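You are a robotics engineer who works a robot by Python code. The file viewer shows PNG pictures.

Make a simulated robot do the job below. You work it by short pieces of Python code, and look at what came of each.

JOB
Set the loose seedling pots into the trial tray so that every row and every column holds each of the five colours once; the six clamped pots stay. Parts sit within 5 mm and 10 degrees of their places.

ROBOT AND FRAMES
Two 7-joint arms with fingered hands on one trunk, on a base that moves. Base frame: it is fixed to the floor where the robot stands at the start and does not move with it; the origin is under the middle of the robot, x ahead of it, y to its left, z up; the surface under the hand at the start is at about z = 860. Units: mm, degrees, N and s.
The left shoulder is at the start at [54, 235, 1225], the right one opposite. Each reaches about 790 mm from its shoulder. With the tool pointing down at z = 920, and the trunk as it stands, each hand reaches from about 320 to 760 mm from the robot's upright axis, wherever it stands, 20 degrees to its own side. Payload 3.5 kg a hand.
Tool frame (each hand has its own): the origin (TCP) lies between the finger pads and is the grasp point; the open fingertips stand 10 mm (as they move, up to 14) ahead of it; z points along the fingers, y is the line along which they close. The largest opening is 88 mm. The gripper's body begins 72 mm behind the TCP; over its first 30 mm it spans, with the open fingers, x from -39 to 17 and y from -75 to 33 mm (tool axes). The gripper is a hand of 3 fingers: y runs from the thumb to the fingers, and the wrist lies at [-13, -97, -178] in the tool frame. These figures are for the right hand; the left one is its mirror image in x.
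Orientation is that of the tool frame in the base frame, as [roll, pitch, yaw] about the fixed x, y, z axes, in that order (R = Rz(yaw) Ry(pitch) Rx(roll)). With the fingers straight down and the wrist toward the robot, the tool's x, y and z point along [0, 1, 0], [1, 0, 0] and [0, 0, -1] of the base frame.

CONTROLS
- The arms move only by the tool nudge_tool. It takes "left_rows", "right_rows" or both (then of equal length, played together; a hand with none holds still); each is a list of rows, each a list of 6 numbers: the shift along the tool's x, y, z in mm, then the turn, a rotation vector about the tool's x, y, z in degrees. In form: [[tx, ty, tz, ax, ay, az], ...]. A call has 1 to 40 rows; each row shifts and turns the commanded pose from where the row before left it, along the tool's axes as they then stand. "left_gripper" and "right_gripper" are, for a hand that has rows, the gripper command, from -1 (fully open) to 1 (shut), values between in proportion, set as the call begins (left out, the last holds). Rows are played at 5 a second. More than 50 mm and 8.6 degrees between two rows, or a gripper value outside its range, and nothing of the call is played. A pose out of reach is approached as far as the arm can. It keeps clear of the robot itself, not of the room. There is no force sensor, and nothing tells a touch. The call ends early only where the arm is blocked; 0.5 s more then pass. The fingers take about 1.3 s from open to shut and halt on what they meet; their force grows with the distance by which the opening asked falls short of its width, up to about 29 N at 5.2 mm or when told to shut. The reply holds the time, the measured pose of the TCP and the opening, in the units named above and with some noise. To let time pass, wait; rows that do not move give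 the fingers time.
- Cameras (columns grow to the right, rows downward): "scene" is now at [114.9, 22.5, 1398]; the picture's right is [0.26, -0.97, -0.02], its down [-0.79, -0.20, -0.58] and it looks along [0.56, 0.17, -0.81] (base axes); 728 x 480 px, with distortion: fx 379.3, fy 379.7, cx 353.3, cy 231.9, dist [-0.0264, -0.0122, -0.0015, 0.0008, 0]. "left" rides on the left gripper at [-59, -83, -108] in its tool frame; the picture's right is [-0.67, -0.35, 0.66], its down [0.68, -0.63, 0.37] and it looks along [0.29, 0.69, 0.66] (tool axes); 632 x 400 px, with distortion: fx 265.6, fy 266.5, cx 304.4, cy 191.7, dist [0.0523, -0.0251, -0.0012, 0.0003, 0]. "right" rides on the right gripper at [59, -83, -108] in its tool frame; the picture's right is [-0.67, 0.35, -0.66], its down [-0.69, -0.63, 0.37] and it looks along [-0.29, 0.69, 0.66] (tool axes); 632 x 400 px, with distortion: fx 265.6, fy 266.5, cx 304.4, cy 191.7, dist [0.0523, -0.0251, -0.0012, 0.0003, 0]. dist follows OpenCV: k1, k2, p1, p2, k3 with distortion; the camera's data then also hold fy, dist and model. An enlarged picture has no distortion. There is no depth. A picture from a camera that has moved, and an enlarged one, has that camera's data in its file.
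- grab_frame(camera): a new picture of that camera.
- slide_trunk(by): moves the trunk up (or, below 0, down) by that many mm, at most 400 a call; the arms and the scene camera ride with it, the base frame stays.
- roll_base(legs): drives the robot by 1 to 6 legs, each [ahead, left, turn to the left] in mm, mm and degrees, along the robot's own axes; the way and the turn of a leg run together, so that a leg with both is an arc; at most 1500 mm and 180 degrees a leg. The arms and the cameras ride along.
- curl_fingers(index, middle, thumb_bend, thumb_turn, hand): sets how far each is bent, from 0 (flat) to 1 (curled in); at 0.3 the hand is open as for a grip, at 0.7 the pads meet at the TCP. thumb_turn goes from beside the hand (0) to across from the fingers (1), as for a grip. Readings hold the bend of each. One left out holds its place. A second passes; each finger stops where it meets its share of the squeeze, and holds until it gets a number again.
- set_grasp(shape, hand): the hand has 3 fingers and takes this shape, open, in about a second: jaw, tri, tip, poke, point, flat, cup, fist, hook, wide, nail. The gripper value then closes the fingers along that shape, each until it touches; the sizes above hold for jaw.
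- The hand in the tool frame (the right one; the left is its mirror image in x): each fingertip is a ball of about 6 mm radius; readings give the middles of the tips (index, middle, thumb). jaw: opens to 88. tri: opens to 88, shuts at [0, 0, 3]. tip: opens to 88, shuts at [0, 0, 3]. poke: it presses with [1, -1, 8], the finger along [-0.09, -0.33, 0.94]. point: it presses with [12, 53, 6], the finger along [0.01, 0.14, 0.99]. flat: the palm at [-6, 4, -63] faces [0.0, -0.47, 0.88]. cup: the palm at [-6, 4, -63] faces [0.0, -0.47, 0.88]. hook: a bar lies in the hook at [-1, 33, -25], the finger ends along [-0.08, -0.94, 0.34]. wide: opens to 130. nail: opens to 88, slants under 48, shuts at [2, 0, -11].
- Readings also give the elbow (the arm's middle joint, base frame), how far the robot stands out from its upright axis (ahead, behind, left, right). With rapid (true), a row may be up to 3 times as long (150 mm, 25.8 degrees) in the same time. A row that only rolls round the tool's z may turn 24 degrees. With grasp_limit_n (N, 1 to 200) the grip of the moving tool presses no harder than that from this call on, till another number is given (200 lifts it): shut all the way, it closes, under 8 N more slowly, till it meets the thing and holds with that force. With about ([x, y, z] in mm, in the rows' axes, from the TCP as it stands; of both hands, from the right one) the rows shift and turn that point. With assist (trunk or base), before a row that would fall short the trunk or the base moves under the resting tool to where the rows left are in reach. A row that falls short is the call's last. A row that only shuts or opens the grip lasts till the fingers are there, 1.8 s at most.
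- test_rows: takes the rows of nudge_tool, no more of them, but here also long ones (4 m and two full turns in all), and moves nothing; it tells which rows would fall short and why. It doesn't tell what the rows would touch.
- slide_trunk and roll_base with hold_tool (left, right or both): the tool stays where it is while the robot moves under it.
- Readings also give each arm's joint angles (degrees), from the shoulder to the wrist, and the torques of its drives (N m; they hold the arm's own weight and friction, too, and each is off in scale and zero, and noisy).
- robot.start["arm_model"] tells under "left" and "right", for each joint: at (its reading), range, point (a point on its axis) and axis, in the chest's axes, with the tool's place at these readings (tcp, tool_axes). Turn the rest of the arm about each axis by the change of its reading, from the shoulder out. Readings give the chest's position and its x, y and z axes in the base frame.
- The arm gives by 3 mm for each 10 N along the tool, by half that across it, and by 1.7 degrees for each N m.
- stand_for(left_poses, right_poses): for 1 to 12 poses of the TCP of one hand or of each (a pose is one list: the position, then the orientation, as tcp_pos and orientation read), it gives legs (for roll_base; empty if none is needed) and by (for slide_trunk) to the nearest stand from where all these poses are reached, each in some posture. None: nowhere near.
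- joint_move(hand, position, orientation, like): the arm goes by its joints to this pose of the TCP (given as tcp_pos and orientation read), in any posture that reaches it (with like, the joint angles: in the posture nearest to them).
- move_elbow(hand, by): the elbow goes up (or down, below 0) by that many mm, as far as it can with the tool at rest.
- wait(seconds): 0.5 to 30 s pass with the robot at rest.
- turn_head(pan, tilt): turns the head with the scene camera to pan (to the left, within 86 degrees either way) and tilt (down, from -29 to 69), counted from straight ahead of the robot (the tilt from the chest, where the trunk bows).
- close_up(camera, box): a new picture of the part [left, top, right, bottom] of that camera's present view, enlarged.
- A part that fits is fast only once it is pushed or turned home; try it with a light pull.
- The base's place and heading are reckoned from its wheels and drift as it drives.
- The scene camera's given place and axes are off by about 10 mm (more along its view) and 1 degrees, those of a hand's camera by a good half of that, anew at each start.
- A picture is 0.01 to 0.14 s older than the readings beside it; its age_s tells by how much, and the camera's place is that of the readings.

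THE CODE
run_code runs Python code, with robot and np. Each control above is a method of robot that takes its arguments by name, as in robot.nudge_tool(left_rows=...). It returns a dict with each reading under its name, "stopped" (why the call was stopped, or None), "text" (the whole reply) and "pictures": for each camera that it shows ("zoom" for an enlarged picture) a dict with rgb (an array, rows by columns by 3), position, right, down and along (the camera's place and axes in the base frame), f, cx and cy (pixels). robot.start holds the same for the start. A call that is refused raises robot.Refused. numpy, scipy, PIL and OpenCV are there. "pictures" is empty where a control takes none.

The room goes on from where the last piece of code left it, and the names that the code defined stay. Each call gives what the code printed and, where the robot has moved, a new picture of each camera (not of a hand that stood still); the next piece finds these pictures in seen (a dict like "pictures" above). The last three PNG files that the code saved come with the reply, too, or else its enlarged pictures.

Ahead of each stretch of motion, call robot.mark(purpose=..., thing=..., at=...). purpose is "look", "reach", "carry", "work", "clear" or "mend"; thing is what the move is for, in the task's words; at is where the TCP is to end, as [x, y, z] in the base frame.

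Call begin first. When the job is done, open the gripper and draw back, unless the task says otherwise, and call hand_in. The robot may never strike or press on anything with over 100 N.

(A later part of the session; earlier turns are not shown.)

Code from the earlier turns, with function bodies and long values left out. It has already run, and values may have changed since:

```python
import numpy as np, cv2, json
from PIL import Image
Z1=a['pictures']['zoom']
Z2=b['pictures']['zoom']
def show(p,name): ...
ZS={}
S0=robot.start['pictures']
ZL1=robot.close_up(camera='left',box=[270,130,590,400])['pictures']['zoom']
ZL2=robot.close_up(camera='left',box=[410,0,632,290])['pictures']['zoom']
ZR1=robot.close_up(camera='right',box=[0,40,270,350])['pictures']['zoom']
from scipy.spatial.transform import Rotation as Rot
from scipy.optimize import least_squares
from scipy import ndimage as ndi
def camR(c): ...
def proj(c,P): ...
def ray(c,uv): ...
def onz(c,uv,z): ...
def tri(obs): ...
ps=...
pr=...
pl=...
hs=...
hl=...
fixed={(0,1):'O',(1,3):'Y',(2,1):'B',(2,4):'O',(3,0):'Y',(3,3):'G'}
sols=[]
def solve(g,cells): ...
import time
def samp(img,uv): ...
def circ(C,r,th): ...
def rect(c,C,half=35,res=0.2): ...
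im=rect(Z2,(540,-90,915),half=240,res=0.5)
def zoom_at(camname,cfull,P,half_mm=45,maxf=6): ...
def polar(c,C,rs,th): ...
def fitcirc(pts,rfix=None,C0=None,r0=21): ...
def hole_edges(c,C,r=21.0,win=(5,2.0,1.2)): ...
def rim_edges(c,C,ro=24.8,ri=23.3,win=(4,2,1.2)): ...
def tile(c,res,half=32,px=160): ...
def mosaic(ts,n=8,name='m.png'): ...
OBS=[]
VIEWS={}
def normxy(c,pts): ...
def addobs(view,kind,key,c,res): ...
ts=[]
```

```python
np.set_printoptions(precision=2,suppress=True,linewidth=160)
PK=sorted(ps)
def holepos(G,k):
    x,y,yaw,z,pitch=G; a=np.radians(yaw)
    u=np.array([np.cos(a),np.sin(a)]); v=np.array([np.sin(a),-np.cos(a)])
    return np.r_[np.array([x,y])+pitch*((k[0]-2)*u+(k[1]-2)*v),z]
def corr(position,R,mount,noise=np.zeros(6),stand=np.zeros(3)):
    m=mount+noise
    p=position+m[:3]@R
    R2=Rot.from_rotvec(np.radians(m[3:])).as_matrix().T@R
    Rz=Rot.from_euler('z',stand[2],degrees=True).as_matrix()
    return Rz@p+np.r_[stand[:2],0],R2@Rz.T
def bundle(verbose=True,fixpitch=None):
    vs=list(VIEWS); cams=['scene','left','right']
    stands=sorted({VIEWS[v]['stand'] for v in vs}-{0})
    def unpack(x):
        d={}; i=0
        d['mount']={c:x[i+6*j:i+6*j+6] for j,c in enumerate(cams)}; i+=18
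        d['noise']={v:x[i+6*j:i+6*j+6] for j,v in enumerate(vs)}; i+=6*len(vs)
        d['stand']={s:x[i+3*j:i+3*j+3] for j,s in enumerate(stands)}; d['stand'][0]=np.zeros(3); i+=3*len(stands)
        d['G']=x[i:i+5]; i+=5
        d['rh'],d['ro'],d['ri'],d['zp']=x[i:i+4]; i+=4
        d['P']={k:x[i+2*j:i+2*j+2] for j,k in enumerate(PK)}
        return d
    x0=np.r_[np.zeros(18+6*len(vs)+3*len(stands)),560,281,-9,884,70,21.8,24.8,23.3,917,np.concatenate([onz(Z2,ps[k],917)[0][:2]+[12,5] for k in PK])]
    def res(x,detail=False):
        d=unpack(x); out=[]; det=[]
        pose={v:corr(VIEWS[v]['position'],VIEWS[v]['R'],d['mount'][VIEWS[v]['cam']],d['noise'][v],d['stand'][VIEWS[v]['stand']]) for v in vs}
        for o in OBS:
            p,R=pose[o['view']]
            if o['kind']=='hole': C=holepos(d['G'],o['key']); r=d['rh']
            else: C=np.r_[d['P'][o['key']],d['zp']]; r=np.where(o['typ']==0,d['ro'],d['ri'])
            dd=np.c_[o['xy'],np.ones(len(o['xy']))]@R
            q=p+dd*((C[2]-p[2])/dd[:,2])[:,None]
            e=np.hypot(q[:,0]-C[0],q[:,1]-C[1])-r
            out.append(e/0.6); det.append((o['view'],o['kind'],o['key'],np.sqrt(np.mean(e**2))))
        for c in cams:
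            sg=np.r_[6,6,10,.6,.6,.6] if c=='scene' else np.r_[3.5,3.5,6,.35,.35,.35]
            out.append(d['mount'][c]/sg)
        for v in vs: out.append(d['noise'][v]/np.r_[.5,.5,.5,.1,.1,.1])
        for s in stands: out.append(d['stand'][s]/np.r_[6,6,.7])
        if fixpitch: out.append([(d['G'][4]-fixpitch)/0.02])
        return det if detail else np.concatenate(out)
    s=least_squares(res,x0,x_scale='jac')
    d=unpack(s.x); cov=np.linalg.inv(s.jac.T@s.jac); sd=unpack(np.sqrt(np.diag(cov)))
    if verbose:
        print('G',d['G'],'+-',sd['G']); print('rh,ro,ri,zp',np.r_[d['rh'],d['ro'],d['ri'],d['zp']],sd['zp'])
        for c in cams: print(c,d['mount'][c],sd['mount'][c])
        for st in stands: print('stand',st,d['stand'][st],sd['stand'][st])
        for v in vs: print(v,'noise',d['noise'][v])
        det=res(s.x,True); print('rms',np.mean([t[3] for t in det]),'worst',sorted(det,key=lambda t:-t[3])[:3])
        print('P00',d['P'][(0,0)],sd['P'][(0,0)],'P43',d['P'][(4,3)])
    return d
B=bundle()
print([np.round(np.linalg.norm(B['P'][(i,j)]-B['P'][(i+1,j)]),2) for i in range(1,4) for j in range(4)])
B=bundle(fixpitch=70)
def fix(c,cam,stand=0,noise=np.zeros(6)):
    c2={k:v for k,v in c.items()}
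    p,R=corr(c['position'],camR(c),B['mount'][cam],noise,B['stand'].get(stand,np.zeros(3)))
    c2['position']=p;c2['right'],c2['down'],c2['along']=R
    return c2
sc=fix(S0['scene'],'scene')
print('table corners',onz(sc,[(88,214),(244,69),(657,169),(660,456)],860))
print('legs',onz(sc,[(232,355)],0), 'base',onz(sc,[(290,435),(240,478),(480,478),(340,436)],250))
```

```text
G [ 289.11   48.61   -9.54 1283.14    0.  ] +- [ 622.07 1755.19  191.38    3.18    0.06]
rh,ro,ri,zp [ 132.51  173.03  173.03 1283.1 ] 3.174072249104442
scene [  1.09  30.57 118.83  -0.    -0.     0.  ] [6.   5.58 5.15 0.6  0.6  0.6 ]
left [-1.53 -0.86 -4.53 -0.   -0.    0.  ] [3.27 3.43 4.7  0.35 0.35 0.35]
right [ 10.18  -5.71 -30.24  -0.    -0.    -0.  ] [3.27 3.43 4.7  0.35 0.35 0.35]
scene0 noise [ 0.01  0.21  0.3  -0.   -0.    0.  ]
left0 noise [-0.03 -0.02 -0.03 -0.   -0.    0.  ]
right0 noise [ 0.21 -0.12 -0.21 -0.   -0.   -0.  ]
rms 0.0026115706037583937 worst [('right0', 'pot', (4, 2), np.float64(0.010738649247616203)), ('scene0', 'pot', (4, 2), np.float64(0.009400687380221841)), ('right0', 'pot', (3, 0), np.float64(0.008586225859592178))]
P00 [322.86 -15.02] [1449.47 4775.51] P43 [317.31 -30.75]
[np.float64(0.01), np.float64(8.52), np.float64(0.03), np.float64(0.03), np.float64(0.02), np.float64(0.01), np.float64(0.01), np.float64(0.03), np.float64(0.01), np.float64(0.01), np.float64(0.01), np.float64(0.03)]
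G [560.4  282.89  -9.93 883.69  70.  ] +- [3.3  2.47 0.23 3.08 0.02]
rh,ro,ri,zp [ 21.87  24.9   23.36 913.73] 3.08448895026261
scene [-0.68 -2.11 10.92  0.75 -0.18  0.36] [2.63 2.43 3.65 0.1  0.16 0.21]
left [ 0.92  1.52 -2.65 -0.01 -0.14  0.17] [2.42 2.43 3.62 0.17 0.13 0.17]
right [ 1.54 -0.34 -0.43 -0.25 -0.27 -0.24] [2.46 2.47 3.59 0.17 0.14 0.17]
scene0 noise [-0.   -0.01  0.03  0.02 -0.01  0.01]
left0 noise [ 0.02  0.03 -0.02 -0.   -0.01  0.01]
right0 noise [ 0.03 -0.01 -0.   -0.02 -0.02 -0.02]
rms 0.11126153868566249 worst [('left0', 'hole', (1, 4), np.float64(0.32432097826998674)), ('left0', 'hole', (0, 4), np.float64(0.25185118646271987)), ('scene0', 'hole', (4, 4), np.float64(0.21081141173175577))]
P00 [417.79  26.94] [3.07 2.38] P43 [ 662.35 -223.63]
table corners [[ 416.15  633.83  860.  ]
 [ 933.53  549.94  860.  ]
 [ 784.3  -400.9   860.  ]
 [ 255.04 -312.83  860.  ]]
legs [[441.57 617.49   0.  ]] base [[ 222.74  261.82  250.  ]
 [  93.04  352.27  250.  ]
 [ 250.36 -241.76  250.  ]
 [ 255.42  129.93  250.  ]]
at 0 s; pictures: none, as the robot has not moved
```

```python
import inspect
def bundle(verbose=True,fixpitch=None):
    vs=list(VIEWS); cams=['scene','left','right']
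    stands=sorted({VIEWS[v]['stand'] for v in vs}-{0})
    def unpack(x):
        d={}; i=0
        d['mount']={c:x[i+6*j:i+6*j+6] for j,c in enumerate(cams)}; i+=18
        d['noise']={v:x[i+6*j:i+6*j+6] for j,v in enumerate(vs)}; i+=6*len(vs)
        d['stand']={s:x[i+3*j:i+3*j+3] for j,s in enumerate(stands)}; d['stand'][0]=np.zeros(3); i+=3*len(stands)
        d['G']=x[i:i+5]; i+=5
        d['rh'],d['ro'],d['ri'],d['zp']=x[i:i+4]; i+=4
        d['P']={k:x[i+2*j:i+2*j+2] for j,k in enumerate(PK)}
        return d
    x0=np.r_[np.zeros(18+6*len(vs)+3*len(stands)),560,283,-9.9,884,70,21.8,24.8,23.3,914,np.concatenate([B['P'][k] for k in PK])]
    def res(x,detail=False):
        d=unpack(x); out=[]; det=[]
        pose={v:corr(VIEWS[v]['position'],VIEWS[v]['R'],d['mount'][VIEWS[v]['cam']],d['noise'][v],d['stand'][VIEWS[v]['stand']]) for v in vs}
        for o in OBS:
            p,R=pose[o['view']]
            if o['kind']=='hole': C=holepos(d['G'],o['key']); r=d['rh']
            else: C=np.r_[d['P'][o['key']],d['zp']]; r=np.where(o['typ']==0,d['ro'],d['ri'])
            dd=np.c_[o['xy'],np.ones(len(o['xy']))]@R
            q=p+dd*((C[2]-p[2])/dd[:,2])[:,None]
            e=np.hypot(q[:,0]-C[0],q[:,1]-C[1])-r
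            out.append(e/(0.6*d['G'][4]/70)); det.append((o['view'],o['kind'],o['key'],float(np.round(np.sqrt(np.mean(e**2)),2))))
        for c in cams:
            sg=np.r_[6,6,10,.6,.6,.6] if c=='scene' else np.r_[3.5,3.5,6,.35,.35,.35]
            out.append(d['mount'][c]/sg)
        for v in vs: out.append(d['noise'][v]/np.r_[.5,.5,.5,.1,.1,.1])
        for s in stands: out.append(d['stand'][s]/np.r_[6,6,.7])
        if fixpitch: out.append([(d['G'][4]-fixpitch)/0.02])
        return det if detail else np.concatenate(out)
    s=least_squares(res,x0,x_scale='jac')
    d=unpack(s.x); cov=np.linalg.inv(s.jac.T@s.jac); sd=unpack(np.sqrt(np.diag(cov)))
    if verbose:
        print('G',d['G'],'+-',sd['G']); print('rh,ro,ri,zp',np.r_[d['rh'],d['ro'],d['ri'],d['zp']],sd['zp'])
        for c in cams: print(c,d['mount'][c],sd['mount'][c])
        for st in stands: print('stand',st,d['stand'][st],sd['stand'][st])
        for v in vs: print(v,'noise',d['noise'][v])
        det=res(s.x,True); print('rms',np.mean([t[3] for t in det]),'worst',sorted(det,key=lambda t:-t[3])[:3])
        print('P00',d['P'][(0,0)],sd['P'][(0,0)],'P43',d['P'][(4,3)])
    return d
B1=bundle()
print(np.array([np.linalg.norm(B['P'][(i,j)]-B['P'][(i+1,j)]) for i in range(1,4) for j in range(4)]))
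B=bundle(fixpitch=70)
# overlay model of pot profile and clamped pots
def draw(c,circles,name,scale=2):
    im=cv2.resize(c['rgb'],None,fx=scale,fy=scale,interpolation=cv2.INTER_CUBIC)
    for C,r,col in circles:
        uv=(proj(c,circ(C,r,np.linspace(0,2*np.pi,60)))+.5)*scale-.5
        for u in uv: cv2.circle(im,(int(round(u[0])),int(round(u[1]))),1,col,-1)
    Image.fromarray(im).save(name)
za=fix(ZS['a'],'scene'); zb=fix(ZS['b'],'scene')
zp=B['zp']
draw(za,[(np.r_[B['P'][k],zp-dz],r,col) for k in [(0,0),(0,1),(0,2)] for dz,r,col in [(0,25,(255,255,255)),(13,24.5,(0,0,0)),(54,17.5,(255,0,0))]],'o1.png')
draw(zb,[(np.r_[holepos(B['G'],k)[:2],z],r,col) for k in [(1,3),(2,4)] for z,r,col in [(zp+3,25,(255,255,255)),(B['G'][3],29,(0,255,0)),(B['G'][3]+10,29,(255,0,0))]],'o2.png')
```

```text
G [561.59 284.4   -9.92 881.48  70.35] +- [4.95 5.25 0.23 7.49 1.08]
rh,ro,ri,zp [ 21.98  25.02  23.48 911.67] 7.071298217258046
scene [-1.14 -1.56 10.15  0.75 -0.18  0.36] [2.98 2.96 4.34 0.1  0.16 0.21]
left [ 0.49  1.83 -2.02 -0.02 -0.14  0.16] [2.76 2.61 4.11 0.17 0.13 0.17]
right [ 2.03  0.02  0.4  -0.25 -0.27 -0.24] [2.88 2.71 4.4  0.17 0.14 0.17]
scene0 noise [-0.01 -0.01  0.03  0.02 -0.01  0.01]
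left0 noise [ 0.01  0.04 -0.01 -0.   -0.01  0.01]
right0 noise [ 0.04  0.    0.   -0.02 -0.02 -0.02]
rms 0.11178082191780825 worst [('left0', 'hole', (1, 4), 0.33), ('left0', 'hole', (0, 4), 0.25), ('scene0', 'hole', (1, 0), 0.21)]
P00 [418.28  27.17] [3.42 2.48] P43 [ 664.07 -224.65]
[69.96 70.   70.03 70.   70.02 70.   70.01 69.97 69.97 70.02 70.03 70.11]
G [560.4  282.9   -9.93 883.69  70.  ] +- [3.3  2.47 0.23 3.08 0.02]
rh,ro,ri,zp [ 21.87  24.9   23.36 913.73] 3.0844832582591732
scene [-0.69 -2.1  10.92  0.75 -0.18  0.36] [2.63 2.43 3.65 0.1  0.16 0.21]
left [ 0.92  1.52 -2.65 -0.01 -0.14  0.17] [2.42 2.43 3.62 0.17 0.13 0.17]
right [ 1.54 -0.34 -0.42 -0.25 -0.27 -0.24] [2.46 2.47 3.59 0.17 0.14 0.17]
scene0 noise [-0.   -0.01  0.03  0.02 -0.01  0.01]
left0 noise [ 0.02  0.03 -0.02 -0.   -0.01  0.01]
right0 noise [ 0.03 -0.01 -0.   -0.02 -0.02 -0.02]
rms 0.11123287671232879 worst [('left0', 'hole', (1, 4), 0.32), ('left0', 'hole', (0, 4), 0.25), ('scene0', 'hole', (4, 4), 0.21)]
P00 [417.79  26.95] [3.07 2.38] P43 [ 662.35 -223.63]
at 0 s; pictures: o1.png, o2.png
```

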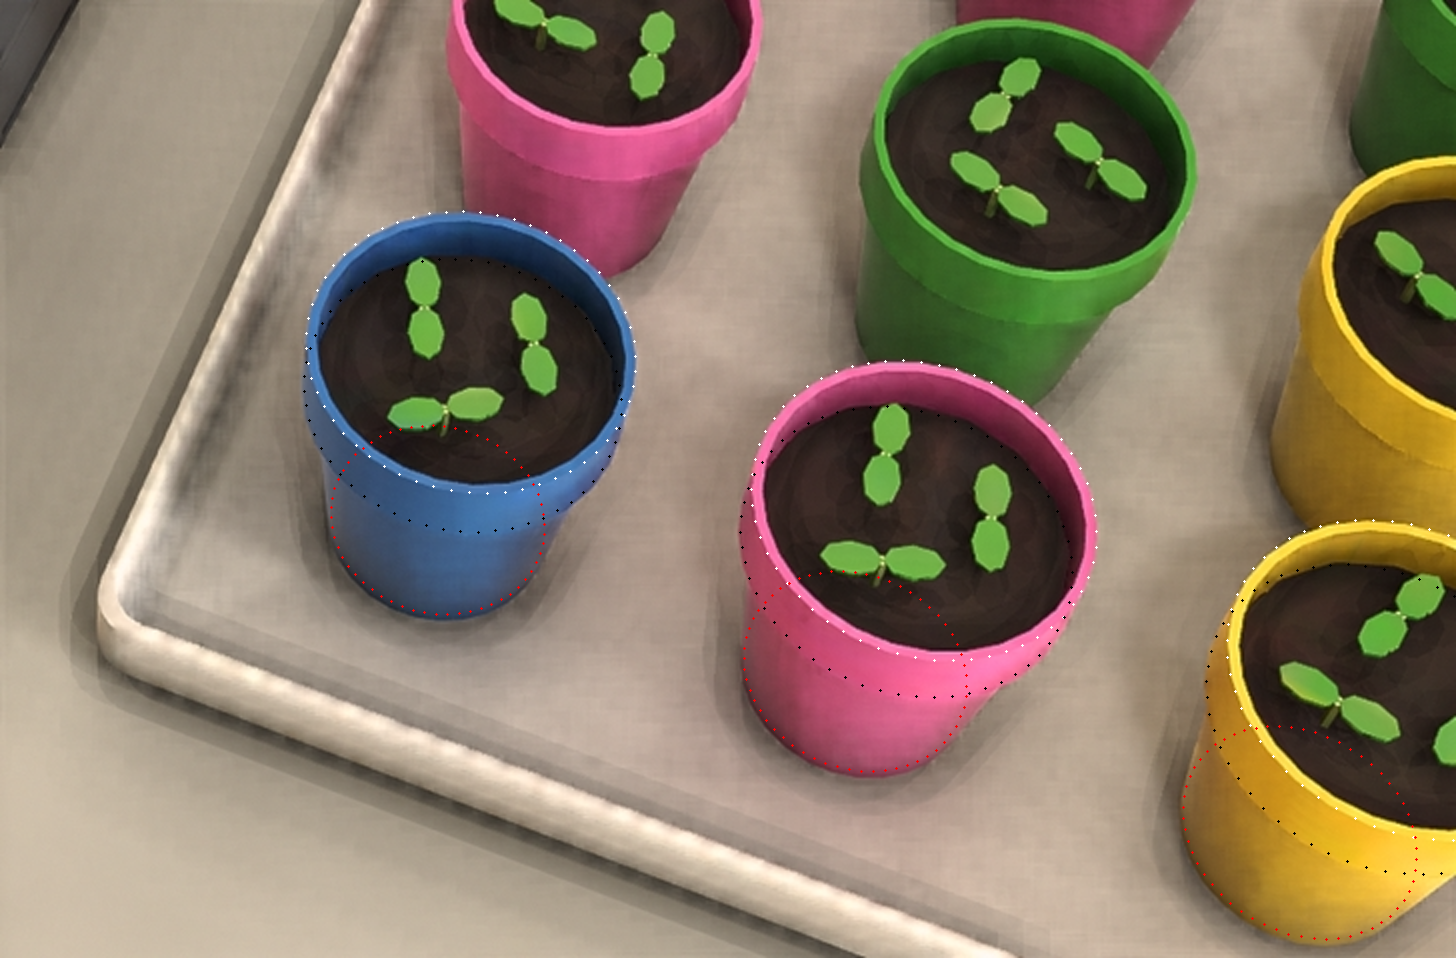

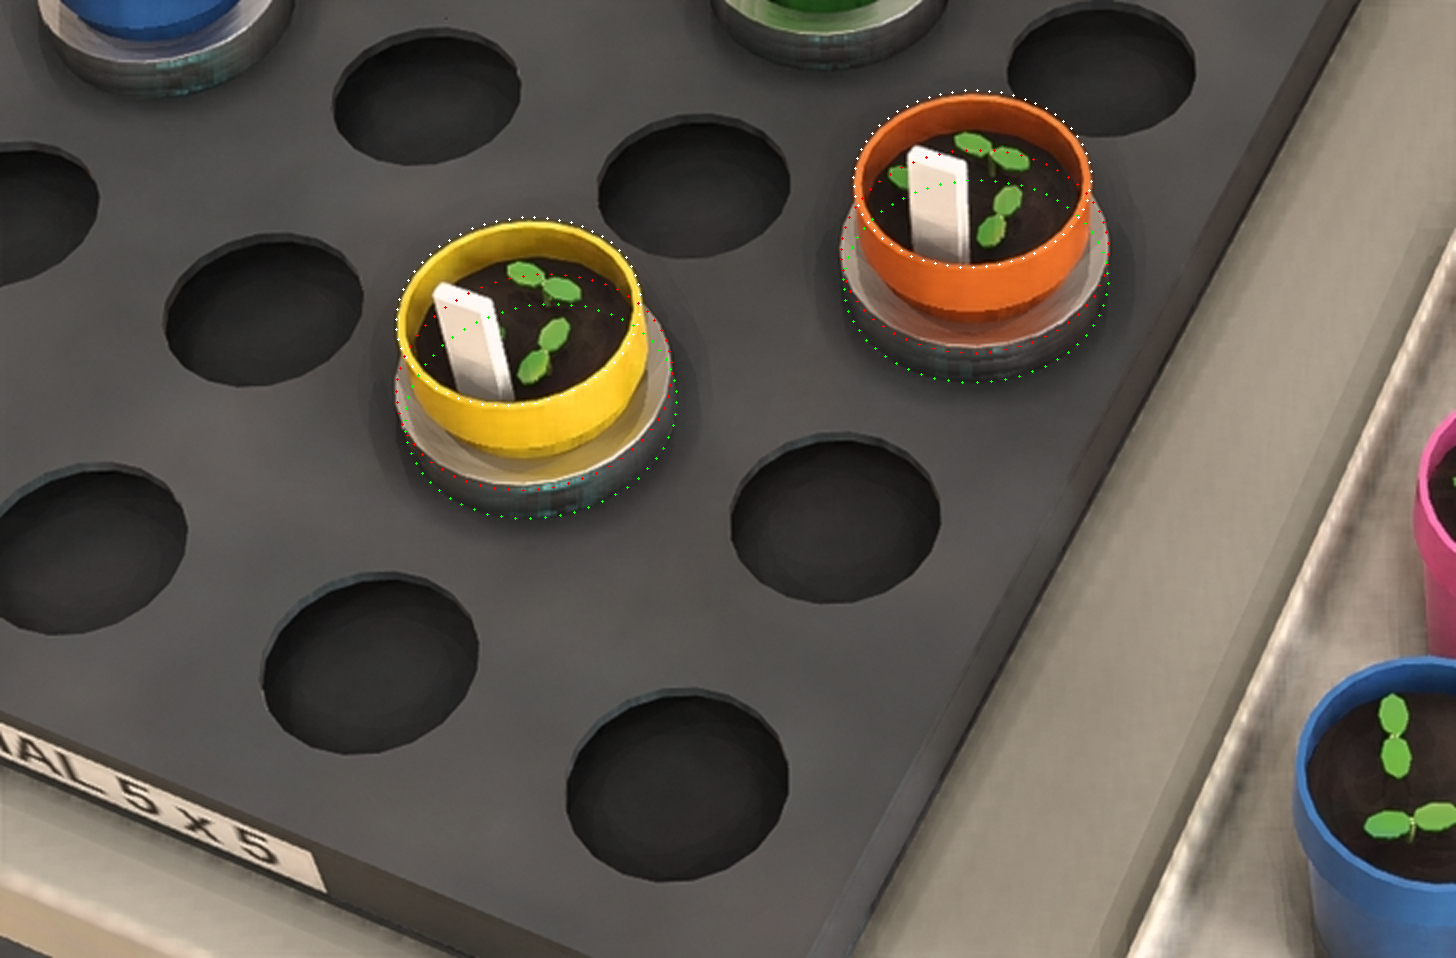

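```python
def pose(xy,z,phi): return [float(xy[0]),float(xy[1]),float(z),180.,0.,90.+phi]
H={k:holepos(B['G'],k)[:2] for k in hs}
Pp=B['P']
def q(l=None,r=None):
    kw={}
    if l: kw['left_poses']=l
    if r: kw['right_poses']=r
    a=robot.stand_for(**kw); print(a['text'][:400])
L=[pose(Pp[k],z,-55) for k in [(4,3),(0,2),(0,0)] for z in (908,1005)]+[pose(H[(4,0)],908,35),pose(H[(4,0)],1005,35),pose(H[(0,4)],908,-55),pose(H[(0,4)],1005,-55),pose(H[(0,0)],908,35),pose(H[(4,4)],1005,-55)]
q(L)
L2=[pose(Pp[k],z,-55) for k in [(4,3),(0,2),(0,0)] for z in (908,1005)]+[pose(H[(4,0)],908,-55),pose(H[(4,0)],1005,-55),pose(H[(0,4)],908,-55),pose(H[(0,4)],1005,-55),pose(H[(0,0)],908,-55),pose(H[(4,4)],1005,-55)]
q(L2)
for k in [(4,0),(4,2),(4,4),(0,4),(0,0),(2,0)]:
    for phi in (-55,35):
        print('hole',k,phi,end=' '); q([pose(H[k],z,phi) for z in (908,1005)])
for k in [(4,0),(4,3),(0,0),(0,2),(2,1),(1,3)]:
    print('pot',k,end=' '); q([pose(Pp[k],z,-55) for z in (908,1005)])
```

```text
legs: [[0.0, -75.0, 0.0], [0.0, 0.0, -30.0]]
by: 0.0
legs: None
by: None
hole (4, 0) -55 legs: [[75.0, 150.0, 0.0], [0.0, 0.0, -15.0]]
by: -100.0
hole (4, 0) 35 legs: [[75.0, 150.0, 0.0]]
by: -200.0
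hole (4, 2) -55 legs: [[75.0, 150.0, 0.0], [0.0, 0.0, -15.0]]
by: -100.0
hole (4, 2) 35 legs: [[0.0, 0.0, -15.0]]
by: -100.0
hole (4, 4) -55 legs: [[0.0, 0.0, -15.0]]
by: -200.0
hole (4, 4) 35 legs: [[0.0, 0.0, -15.0]]
by: -100.0
hole (0, 4) -55 legs: []
by: 0.0
hole (0, 4) 35 legs: []
by: 0.0
hole (0, 0) -55 legs: []
by: 0.0
hole (0, 0) 35 legs: []
by: 0.0
hole (2, 0) -55 legs: [[75.0, 150.0, 0.0]]
by: 0.0
hole (2, 0) 35 legs: []
by: -100.0
pot (4, 0) legs: [[0.0, 0.0, -30.0]]
by: -100.0
pot (4, 3) legs: [[0.0, -75.0, 0.0], [0.0, 0.0, -30.0]]
by: -200.0
pot (0, 0) legs: []
by: 0.0
pot (0, 2) legs: []
by: 0.0
pot (2, 1) legs: []
by: -100.0
pot (1, 3) legs: []
by: -100.0
at 0 s; pictures: scene
```

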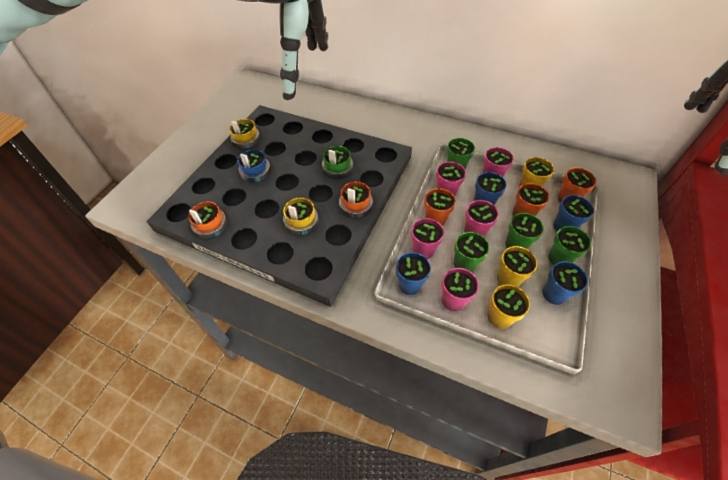

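```python
AM=robot.start['arm_model']
def rodr(a,t):
    K=np.array([[0,-a[2],a[1]],[a[2],0,-a[0]],[-a[1],a[0],0]]); return np.eye(3)+np.sin(t)*K+(1-np.cos(t))*K@K
def fk(side,qd):
    m=AM[side]; R=np.eye(3); t=np.zeros(3); pts=[];axs=[]
    for i in range(7):
        a=np.array(m['axis'][i]);a=a/np.linalg.norm(a); p=np.array(m['point'][i])
        pts.append(R@p+t); axs.append(R@a)
        Ri=rodr(a,np.radians(qd[i]-m['at'][i]))
        t=R@(p-Ri@p)+t; R=R@Ri
    return R@np.array(m['tcp'])+t, R@np.array(m['tool_axes']).T, np.array(pts), np.array(axs)
def Rtool(phi): return Rot.from_euler('xyz',[180,0,90+phi],degrees=True).as_matrix()
def ik(side,p,R,q0,margin=5,it=60):
    lo,hi=np.array(AM[side]['range']).T; lo=lo+margin; hi=hi-margin; lo[3]=15
    qq=np.clip(np.array(q0,float),lo,hi)
    for _ in range(it):
        t,Rc,pts,axs=fk(side,qq)
        e=np.r_[p-t,200*Rot.from_matrix(R@Rc.T).as_rotvec()]
        if np.linalg.norm(e)<0.2: break
        J=np.vstack([np.cross(axs,t-pts).T,200*axs.T])
        for rep in range(3):
            dq=np.degrees(J.T@np.linalg.solve(J@J.T+100*np.eye(6),e))
            bad=((qq<=lo)&(dq<0))|((qq>=hi)&(dq>0))
            if not bad.any(): break
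            J[:,bad]=0
        dq*=min(1,15/max(1e-9,np.abs(dq).max()))
        qq=np.clip(qq+dq,lo,hi)
    return qq,np.linalg.norm(e)
cp=np.array(robot.start['chest position']); cR=np.array(robot.start['chest axes']).T
def tochest(P,R,stand,dz=0):
    Rz=Rot.from_euler('z',stand[2],degrees=True).as_matrix()
    c=Rz@cp+np.r_[stand[:2],dz]; M=Rz@cR
    return M.T@(P-c),M.T@R
q0=AM['left']['at']
tests=[('p43',Pp[(4,3)],-55),('p40',Pp[(4,0)],-55),('p02',Pp[(0,2)],-55),('p00',Pp[(0,0)],-55),('h40',H[(4,0)],35),('h40-',H[(4,0)],-55),('h42-',H[(4,2)],-55),('h44-',H[(4,4)],-55),('h04-',H[(0,4)],-55),('h04+',H[(0,4)],35),('h00-',H[(0,0)],-55)]
for st,dz in [((0,-75,-30),0),((30,-70,-15),0),((30,-70,-15),-80),((40,-50,-20),-60),((50,-30,-15),-80),((60,-80,-10),-60)]:
    print(st,dz)
    for n,xy,phi in tests:
        s=''
        for z in (908,1005):
            p,R=tochest(np.r_[xy,z],Rtool(phi),np.array(st,float),dz)
            qq,e=ik('left',p,R,q0)
            s+=f' {np.round(qq).astype(int)} e={e:.0f}'
        print('  ',n,s)
```

```text
(0, -75, -30) 0
   p43  [ 59  39 -46  63  78 -62  20] e=0 [ 65  43 -42  69  85 -75  27] e=0
   p40  [ 41  62 -35  73  98 -59  -3] e=0 [ 47  68 -31  79 103 -72   7] e=0
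   p02  [ 26  58 -42 137  56 -86  71] e=0 [  24   17   -5  139  100 -159   80] e=15
   p00  [-15  52   4 139  72 -80  30] e=0 [-61 105  48 139  80 -39  44] e=12
   h40  [ 34  88 -60  54  88 -44  68] e=0 [ 40  99 -60  61  96 -54  67] e=0
   h40-  [ 36  76 -42  15 159 -79 -71] e=44 [ 45  83 -45  15 159 -91 -61] e=35
   h42-  [ 26  78 -29  46 142 -70 -50] e=0 [ 31  90 -35  54 151 -74 -42] e=0
   h44-  [ 24  78 -28  76 117 -54 -23] e=0 [ 27  86 -23  81 123 -64 -13] e=0
   h04-  [-50  57  29 133  91 -56  -7] e=0 [-61  64  53 139 109 -61  -1] e=0
   h04+  [ -21   55    4  139   71 -134  141] e=45 [ -11   74   19  139  127 -159  167] e=67
   h00-  [ 106  142 -142   82  159  -62  -78] e=31 [ 108  142 -129   75  159  -83  -61] e=22
(30, -70, -15) 0
   p43  [ 72  15 -50  42  79 -59   9] e=0 [ 77  20 -46  52  83 -73  19] e=0
   p40  [ 56  42 -41  63  92 -65  -4] e=0 [ 62  46 -37  69  97 -78   7] e=0
   p02  [ 47  46 -62 129  57 -85  72] e=0 [ 59  49 -55 136  77 -96  81] e=0
   p00  [ 26  72 -44 136  61 -62  48] e=0 [  20   31    0  139  103 -134   54] e=10
   h40  [ 47  69 -47  52  71 -61  70] e=0 [ 53  77 -45  60  79 -74  71] e=0
   h40-  [ 58  63 -64  15 159 -76 -69] e=41 [ 68  68 -66  15 159 -88 -59] e=31
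   h42-  [ 46  59 -27  44 120 -78 -41] e=0 [ 50  66 -25  53 123 -88 -28] e=0
   h44-  [ 44  58 -34  71 105 -66 -15] e=0 [ 49  63 -30  77 110 -78  -4] e=0
   h04-  [-24  97  -7 133  74 -27  12] e=0 [-27  76  28 139 105 -69  12] e=0
   h04+  [  -3    6    0  139   30 -141   94] e=27 [  27   75  -20  139  120 -152  167] e=58
   h00-  [ 103  122 -142   93  159  -45  -80] e=36 [ 117  130 -135   85  159  -74  -63] e=0
(30, -70, -15) -80
   p43  [ 76  20 -47  51  82 -70  18] e=0 [ 84  22 -43  52  89 -82  23] e=0
   p40  [ 61  46 -38  69  96 -76   5] e=0 [ 69  48 -35  70 103 -88  13] e=0
   p02  [ 57  49 -56 135  74 -94  79] e=0 [  72   52  -49  136   95 -100   85] e=0
   p00  [  16   28    0  139   98 -133   49] e=7 [  35   45    0  139  122 -135   72] e=10
   h40  [ 51  76 -45  59  78 -71  71] e=0 [ 60  80 -43  60  85 -84  70] e=0
   h40-  [ 66  67 -66  15 159 -86 -61] e=32 [ 77  71 -69  15 159 -96 -52] e=31
   h42-  [ 49  65 -25  52 122 -86 -30] e=0 [ 58  69 -24  53 126 -98 -19] e=0
   h44-  [ 48  62 -31  77 109 -76  -6] e=0 [ 57  66 -28  77 116 -89   3] e=0
   h04-  [-24  71  24 139 102 -73  12] e=0 [ 34 138 -46 139 159 -30 -40] e=9
   h04+  [  23   71  -20  139  115 -154  167] e=56 [  39   88  -15  139  141 -150  167] e=55
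   h00-  [ 120  130 -141   84  159  -72  -66] e=0 [ 114  133 -118   86  159  -89  -47] e=0
(40, -50, -20) -60
   p43  [ 71  25 -48  59  78 -70  25] e=0 [ 79  28 -44  62  86 -82  31] e=0
   p40  [ 54  52 -38  78  93 -71  11] e=0 [ 63  55 -35  80 101 -84  18] e=0
   p02  [ 51  47 -56 137  69 -99  85] e=0 [  54   36  -34  139   99 -132   96] e=0
   p00  [  11   28    0  139   93 -128   47] e=22 [  31   47    0  139  120 -132   71] e=30
   h40  [ 42  86 -49  71  79 -66  81] e=0 [ 50  92 -46  72  89 -78  78] e=0
   h40-  [ 58  71 -56  15 157 -90 -60] e=13 [  69   75  -54   15  153 -102  -49] e=11
   h42-  [ 35  74 -24  65 125 -76 -28] e=0 [ 42  80 -22  66 130 -88 -18] e=0
   h44-  [ 39  70 -30  85 107 -68  -3] e=0 [ 47  74 -26  87 115 -81   5] e=0
   h04-  [-61  91  38 139  91 -35   7] e=11 [-61  85  64 139 121 -59   7] e=18
   h04+  [  17   72  -21  139  110 -149  167] e=72 [  30   90  -10  139  141 -147  167] e=76
   h00-  [ 107  137 -135   91  159  -66  -70] e=0 [ 103  142 -114   93  159  -83  -52] e=0
(50, -30, -15) -80
   p43  [ 78  15 -49  48  80 -69  21] e=0 [ 87  17 -45  50  86 -81  26] e=0
   p40  [ 62  44 -40  74  92 -75  13] e=0 [ 70  46 -37  74 100 -88  20] e=0
   p02  [ 63  41 -61 133  73 -99  88] e=0 [  78   44  -54  134   94 -104   94] e=0
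   p00  [  19   10   -2  139  104 -159   63] e=15 [  41   33   -5  139  134 -159   95] e=18
   h40  [ 49  79 -47  73  77 -76  84] e=0 [ 58  83 -45  73  86 -89  82] e=0
   h40-  [ 64  63 -37  15 135 -95 -53] e=6 [  74   67  -37   15  134 -106  -42] e=5
   h42-  [ 44  68 -26  67 120 -80 -21] e=0 [ 53  72 -24  67 125 -93 -11] e=0
   h44-  [ 48  62 -33  84 104 -74   3] e=0 [ 57  65 -30  85 112 -87  11] e=0
   h04-  [-61 105  43 139  90 -31  15] e=14 [-61  98  69 139 121 -56  14] e=16
   h04+  [ 128   60 -142  139   97  -79  167] e=63 [ 130   77 -118  139  128 -112  167] e=67
   h00-  [ 100  131 -127   98  159  -61  -67] e=0 [  99  136 -108   99  159  -79  -48] e=0
(60, -80, -10) -60
   p43  [ 75  16 -50  55  80 -69  20] e=0 [ 82  19 -46  58  87 -81  26] e=0
   p40  [ 60  42 -41  72  94 -74   6] e=0 [ 68  45 -37  74 101 -86  14] e=0
   p02  [ 54  42 -58 136  70 -97  78] e=0 [  72   47  -53  139   91 -101   87] e=0
   p00  [  14   13    0  139   98 -145   45] e=11 [  34   31    0  139  133 -158   82] e=20
   h40  [ 51  72 -46  62  74 -71  73] e=0 [ 59  77 -43  65  82 -84  72] e=0
   h40-  [ 67  63 -67  15 159 -86 -63] e=28 [ 77  67 -69  15 159 -96 -53] e=25
   h42-  [ 49  62 -27  56 120 -84 -30] e=0 [ 57  66 -25  58 125 -96 -19] e=0
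   h44-  [ 48  58 -33  79 106 -75  -6] e=0 [ 56  62 -30  81 114 -87   3] e=0
   h04-  [-30  88  16 139  95 -48   6] e=0 [-61  94  63 139 118 -53   4] e=1
   h04+  [  23   63  -25  139  111 -159  167] e=60 [  44   82  -24  139  139 -151  167] e=67
   h00-  [ 116  125 -142   89  159  -63  -71] e=10 [ 116  129 -124   87  159  -85  -52] e=0
at 0 s; pictures: none, as the robot has not moved
```

```python
def Rof(o): return Rot.from_euler('xyz',o,degrees=True).as_matrix()
CMD={'p':np.array(robot.start['left_tcp_pos']),'R':Rof(robot.start['left_orientation'])}
def rows_for(poses,start=None):
    p,R=(CMD['p'],CMD['R']) if start is None else start
    rows=[]
    for p2,R2 in poses:
        rows.append([float(v) for v in np.r_[R.T@(p2-p),np.degrees(Rot.from_matrix(R.T@R2).as_rotvec())]]); p,R=p2,R2
    return rows
def eq(P,phi,st,dz=0):
    Rz=Rot.from_euler('z',st[2],degrees=True).as_matrix()
    return Rz.T@(np.array(P,float)-np.r_[st[0],st[1],dz]),Rz.T@Rtool(phi)
def tst(xy,phi,st,dz=0):
    a=robot.test_rows(left_rows=rows_for([eq(np.r_[xy,1000],phi,st,dz),eq(np.r_[xy,908],phi,st,dz),eq(np.r_[xy,1000],phi,st,dz)]))
    return a
a=tst(Pp[(0,0)],-55,(0,0,0)); print(a.keys()); print(a['text'])
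a=tst(Pp[(2,3)],-55,(0,0,0)); print(a['text'])
a=tst(H[(4,0)],35,(0,0,0)); print(a['text'])
# label tops
zl=fix(ZL1,'left'); z1=fix(Z1,'scene')
print(tri([(zb,(469,76)),(zl,(338,171))]), tri([(zb,(231,146)),(zl,(306,300))]))
for z in (930,935,940): print(z,onz(zb,[(231,145),(469,76)],z)-[holepos(B['G'],(1,3)),holepos(B['G'],(2,4))])
```

```text
dict_keys(['stopped', 'text', 'every row is in reach', 'left fingertips at the last pose, as now bent (base frame)', 'pictures'])
every row is in reach
left fingertips at the last pose, as now bent (base frame): [[440.0, -15.0, 1000.0], [452.0, -8.0, 999.0], [387.0, 69.0, 1000.0]]
every row is in reach
left fingertips at the last pose, as now bent (base frame): [[546.0, -244.0, 1000.0], [558.0, -237.0, 999.0], [494.0, -160.0, 1001.0]]
left hand would fall short: row 1, 2, 3 (row 1: the arm is stretched; short by 5.0 mm and 0.0 degrees; the last pose is in reach with the trunk moved by -150.0 mm; with assist the robot looks for a place from which the rows are in reach)
left fingertips at the last pose, as now bent (base frame): [[763.0, 422.0, 999.0], [756.0, 434.0, 998.0], [679.0, 369.0, 1000.0]]
(array([520.75, 147.22, 939.97]), [np.float64(0.15105868614641654), np.float64(0.1510586861464096)]) (array([460.31, 226.95, 943.81]), [np.float64(0.3712894187758999), np.float64(0.3712894187756841)])
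930 [[-8.12  6.95 46.31]
 [-6.76  5.06 46.31]]
935 [[-11.9    4.7   51.31]
 [-11.18   3.71  51.31]]
940 [[-15.69   2.44  56.31]
 [-15.6    2.36  56.31]]
at 0 s; pictures: scene
```

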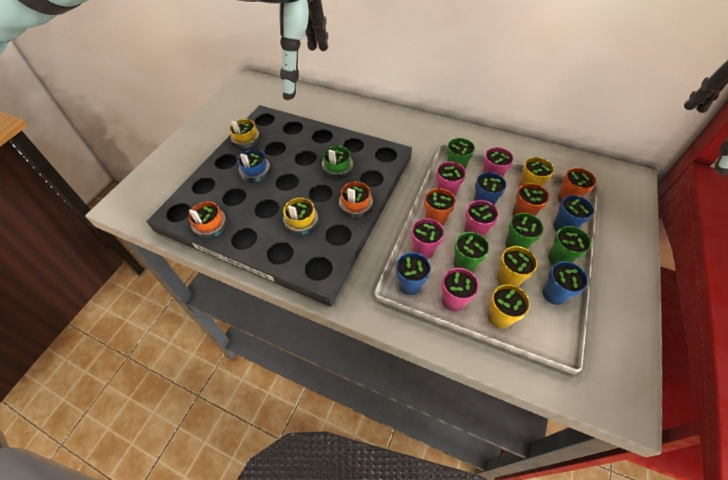

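```python
def tst(xy,phi,st,dz=0):
    a=robot.test_rows(left_rows=rows_for([eq(np.r_[xy,1010],phi,st,dz),eq(np.r_[xy,908],phi,st,dz),eq(np.r_[xy,1010],phi,st,dz)]))
    return a['text'].startswith('every'),a['text'].split('\n')[0]
t0=time.time()
for st in [(0,0,0),(0,-50,-15),(15,-50,-15),(30,-50,-15),(10,-40,-20),(40,-40,-10)]:
    print(st)
    for r in range(4,-1,-1):
        s=''
        for c in range(5):
            s+= (' '+''.join(ch if tst(H[(r,c)],phi,st)[0] else '.' for ch,phi in (('-',-55),('+',35)))) if (r,c) in H else ' XX'
        s+='   |'
        for c in range(4):
            s+= (' '+''.join(ch if tst(Pp[(r,c)],phi,st)[0] else '.' for ch,phi in (('-',-55),('+',35)))) if (r,c) in Pp else '   '
        print(s)
    print(time.time()-t0)
```

```text
(0, 0, 0)
 .. .+ .+ .+ -+   | .. .. .. ..
 XX -+ -+ XX -+   | -+ -. .. ..
 -+ XX -+ -+ XX   | -+ -+ -. -.
 -+ -+ -+ XX -+   | -+ -+ -+ -.
 -+ XX -+ -+ -.   | -. -. -.   
29.229862451553345
(0, -50, -15)
 .+ .+ -+ -+ -+   | -+ -+ -. ..
 XX -+ -+ XX -+   | -+ -+ -+ -+
 -+ XX -+ -+ XX   | -+ -+ -+ -+
 -+ -+ -+ XX -+   | -. -+ -+ -+
 -+ XX -+ -. -.   | -. -. -.   
50.390979528427124
(15, -50, -15)
 .+ .+ -+ -+ -+   | -+ -+ -. -.
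 XX -+ -+ XX -+   | -+ -+ -+ -+
 -+ XX -+ -+ XX   | -+ -+ -+ -+
 -+ -+ -+ XX -+   | -. -+ -+ -+
 -+ XX -+ -. -.   | -. -. -.   
70.9013569355011
(30, -50, -15)
 .+ .+ -+ -+ -+   | -+ -+ -+ -.
 XX -+ -+ XX -+   | -+ -+ -+ -+
 -+ XX -+ -+ XX   | -+ -+ -+ -+
 -+ -+ -+ XX -+   | -. -. -+ -+
 -+ XX -+ -. -.   | -. -. -.   
91.58555436134338
(10, -40, -20)
 .+ .+ -+ -+ -+   | -+ -+ -+ -.
 XX -+ -+ XX -+   | -+ -+ -+ -+
 -+ XX -+ -+ XX   | -+ -+ -+ -+
 -+ -+ -+ XX -+   | -. -. -+ -+
 -+ XX -+ -. -.   | -. -. -.   
113.04909229278564
(40, -40, -10)
 .+ .+ -+ -+ -+   | -+ -+ -. ..
 XX -+ -+ XX -+   | -+ -+ -+ -.
 -+ XX -+ -+ XX   | -+ -+ -+ -+
 -+ -+ -+ XX -+   | -. -. -+ -+
 -+ XX -+ -. -.   | -. -. -.   
134.3059206008911
at 0 s; pictures: scene
```

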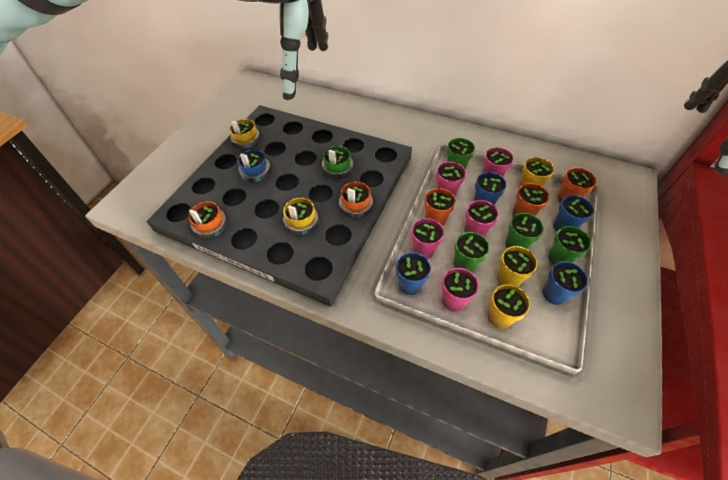

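```python
CMD={'p':np.array(robot.start['right_tcp_pos']),'R':Rof(robot.start['right_orientation'])}
def tst(xy,phi,st,dz=0):
    a=robot.test_rows(right_rows=rows_for([eq(np.r_[xy,1010],phi,st,dz),eq(np.r_[xy,908],phi,st,dz),eq(np.r_[xy,1010],phi,st,dz)]))
    return a['text'].startswith('every'),a['text'].split('\n')[0]
ya=np.radians(B['G'][2]); U=np.array([np.cos(ya),np.sin(ya)]); V=np.array([-np.sin(ya),np.cos(ya)])
print('holes uv',[(H[k]@U,H[k]@V) for k in [(0,0),(4,4)]],'pots uv',[(Pp[k]@U,Pp[k]@V) for k in [(0,0),(4,3)]])
for u,v,h in [(35,440,5),(45,400,3),(55,400,0),(35,380,7),(45,350,4)]:
    st=(*(u*U+v*V),B['G'][2]+h)
    print((u,v,h),np.array(st))
    for r in range(4,-1,-1):
        s=''
        for c in range(5):
            s+= (' '+''.join(ch if tst(H[(r,c)],phi,st)[0] else '.' for ch,phi in (('-',-55),('+',35)))) if (r,c) in H else ' XX'
        s+='   |'
        for c in range(4):
            s+= (' '+''.join(ch if tst(Pp[(r,c)],phi,st)[0] else '.' for ch,phi in (('-',-55),('+',35)))) if (r,c) in Pp else '   '
        print(s)
```

```text
holes uv [(np.float64(363.24266415915963), np.float64(515.2661802561635)), (np.float64(643.2431448581674), np.float64(235.2656995571557))] pots uv [(np.float64(406.8905867250296), np.float64(98.56268336420035)), (np.float64(690.9866016447967), np.float64(-106.1023100238184))]
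(35, 440, 5) [110.33 427.38  -4.93]
 .+ -+ -+ -+ -+   | -+ -. -. -.
 XX -+ -+ XX -+   | -+ -+ -+ -.
 -+ XX -+ .+ XX   | -+ -+ -+ -+
 .+ .+ .+ XX .+   | -+ -+ -+ -+
 .+ XX .. .. ..   | -+ -+ -+   
(45, 400, 3) [113.28 386.25  -6.93]
 .+ -+ -+ -+ -+   | -+ -+ -. -.
 XX -+ -+ XX -+   | -+ -+ -+ -+
 -+ XX -+ -+ XX   | -+ -+ -+ -+
 .+ .+ .+ XX .+   | -+ -+ -+ -+
 .+ XX .+ .. ..   | .+ -+ -+   
(55, 400, 0) [123.13 384.53  -9.93]
 .+ -+ -+ -+ -+   | -+ -+ -. -.
 XX -+ -+ XX -+   | -+ -+ -+ -+
 -+ XX -+ -+ XX   | -+ -+ -+ -+
 .+ .+ .+ XX .+   | -+ -+ -+ -+
 .+ XX .+ .. ..   | .+ -+ -+   
(35, 380, 7) [ 99.98 368.28  -2.93]
 .+ -+ -+ -+ -+   | -+ -+ -. -.
 XX -+ -+ XX -+   | -+ -+ -+ -+
 .+ XX -+ -+ XX   | -+ -+ -+ -+
 .+ .+ .+ XX .+   | -+ -+ -+ -+
 .+ XX .+ .. ..   | .+ -+ -+   
(45, 350, 4) [104.66 337.    -5.93]
 .+ .+ -+ -+ -+   | -+ -+ -+ -.
 XX -+ -+ XX -+   | -+ -+ -+ -+
 .+ XX -+ -+ XX   | -+ -+ -+ -+
 .+ .+ .+ XX .+   | -+ -+ -+ -+
 .+ XX .+ .. ..   | .+ .+ -+
at 0 s; pictures: scene
```

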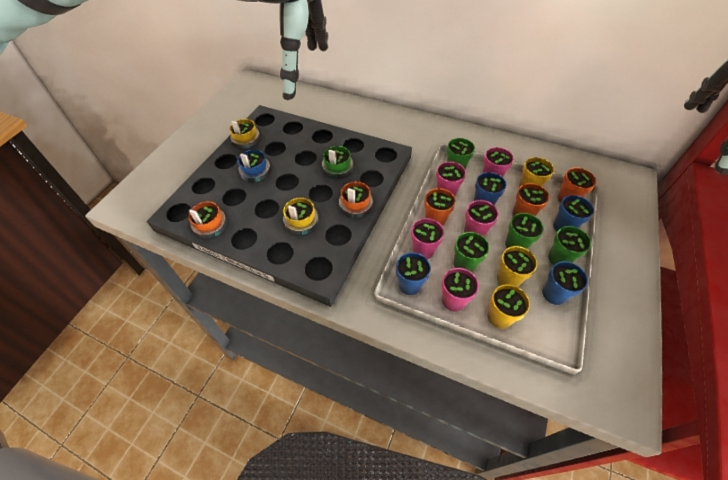

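```python
def tipsworld(rd,side):
    return np.array(rd[side+'_tcp_pos'])+np.array(rd[side+'_fingertips'])@Rof(rd[side+'_orientation']).T
def ball(c,P,r,n=40):
    d=P-c['position']; d/=np.linalg.norm(d); a=np.cross(d,[0.1,0.2,1]); a/=np.linalg.norm(a); b=np.cross(d,a)
    t=np.linspace(0,2*np.pi,n); return proj(c,P+r*(np.cos(t)[:,None]*a+np.sin(t)[:,None]*b))
def tipview(cam,cfull,T,half=22,stand=0):
    out=[]
    for P in T:
        uv=ball(cfull,P,half); l,t=uv.min(0); r,b=uv.max(0)
        z=robot.close_up(camera=cam,box=[int(l),int(t),int(r),int(b)])['pictures']['zoom']
        im=z['rgb'].copy(); zf=fix(z,cam,stand)
        for Q in T:
            for u in ball(zf,Q,6): cv2.circle(im,(int(round(u[0])),int(round(u[1]))),1,(255,0,0),-1)
        out.append(cv2.resize(im,(632,400)))
    return out
ts=[]
for side in ('left','right'):
    T=tipsworld(robot.start,side); v=tipview(side,S0[side],T); ts+=[v[0],v[2]]
T=tipsworld(robot.start,'left'); v=tipview('scene',S0['scene'],T); ts+=[v[0],v[2]]
mosaic(ts,2)
```

```text
Traceback (most recent call last):
  File "code14", line 19, in <module>
    T=tipsworld(robot.start,side); v=tipview(side,S0[side],T); ts+=[v[0],v[2]]
                                     ~~~~~~~^^^^^^^^^^^^^^^^^
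  File "code14", line 11, in tipview
    z=robot.close_up(camera=cam,box=[int(l),int(t),int(r),int(b)])['pictures']['zoom']
      ~~~~~~~~~~~~~~^^^^^^^^^^^^^^^^^^^^^^^^^^^^^^^^^^^^^^^^^^^^^^
Refused: 403 is not a number from 0 to 400
at 0 s; pictures: 949_zoom.png, 950_zoom.png, 951_zoom.png
```

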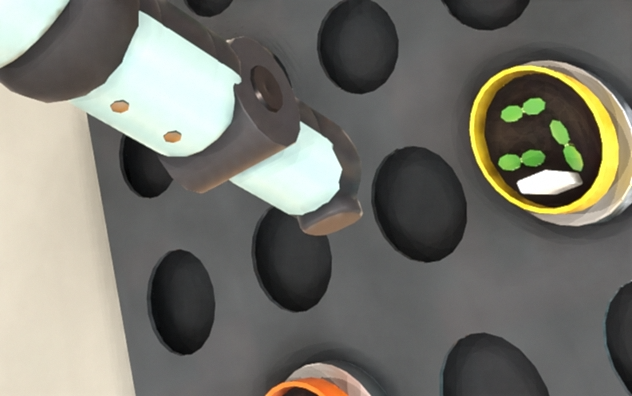

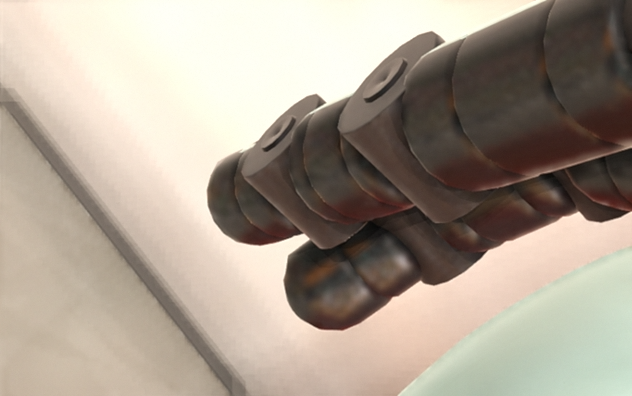

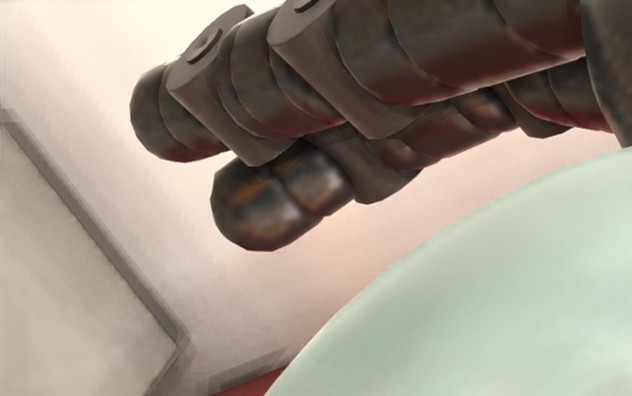

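```python
def tipview(cam,cfull,T,half=22,stand=0,which=(0,2)):
    out=[]; Hh,W=cfull['rgb'].shape[:2]
    for i in which:
        P=T[i]
        uv=ball(cfull,P,half); l,t=uv.min(0); r,b=uv.max(0)
        z=robot.close_up(camera=cam,box=[max(0,int(l)),max(0,int(t)),min(W,int(r)),min(Hh,int(b))])['pictures']['zoom']
        im=z['rgb'].copy(); zf=fix(z,cam,stand)
        for Q in T:
            for u in ball(zf,Q,6): cv2.circle(im,(int(round(u[0])),int(round(u[1]))),1,(255,0,0),-1)
        out.append(cv2.resize(im,(632,400)))
    return out
ts=[]
for side in ('left','right'):
    T=tipsworld(robot.start,side); ts+=tipview(side,S0[side],T)
T=tipsworld(robot.start,'left'); ts+=tipview('scene',S0['scene'],T)
mosaic(ts,2)
```

```text
at 0 s; pictures: m.png
```

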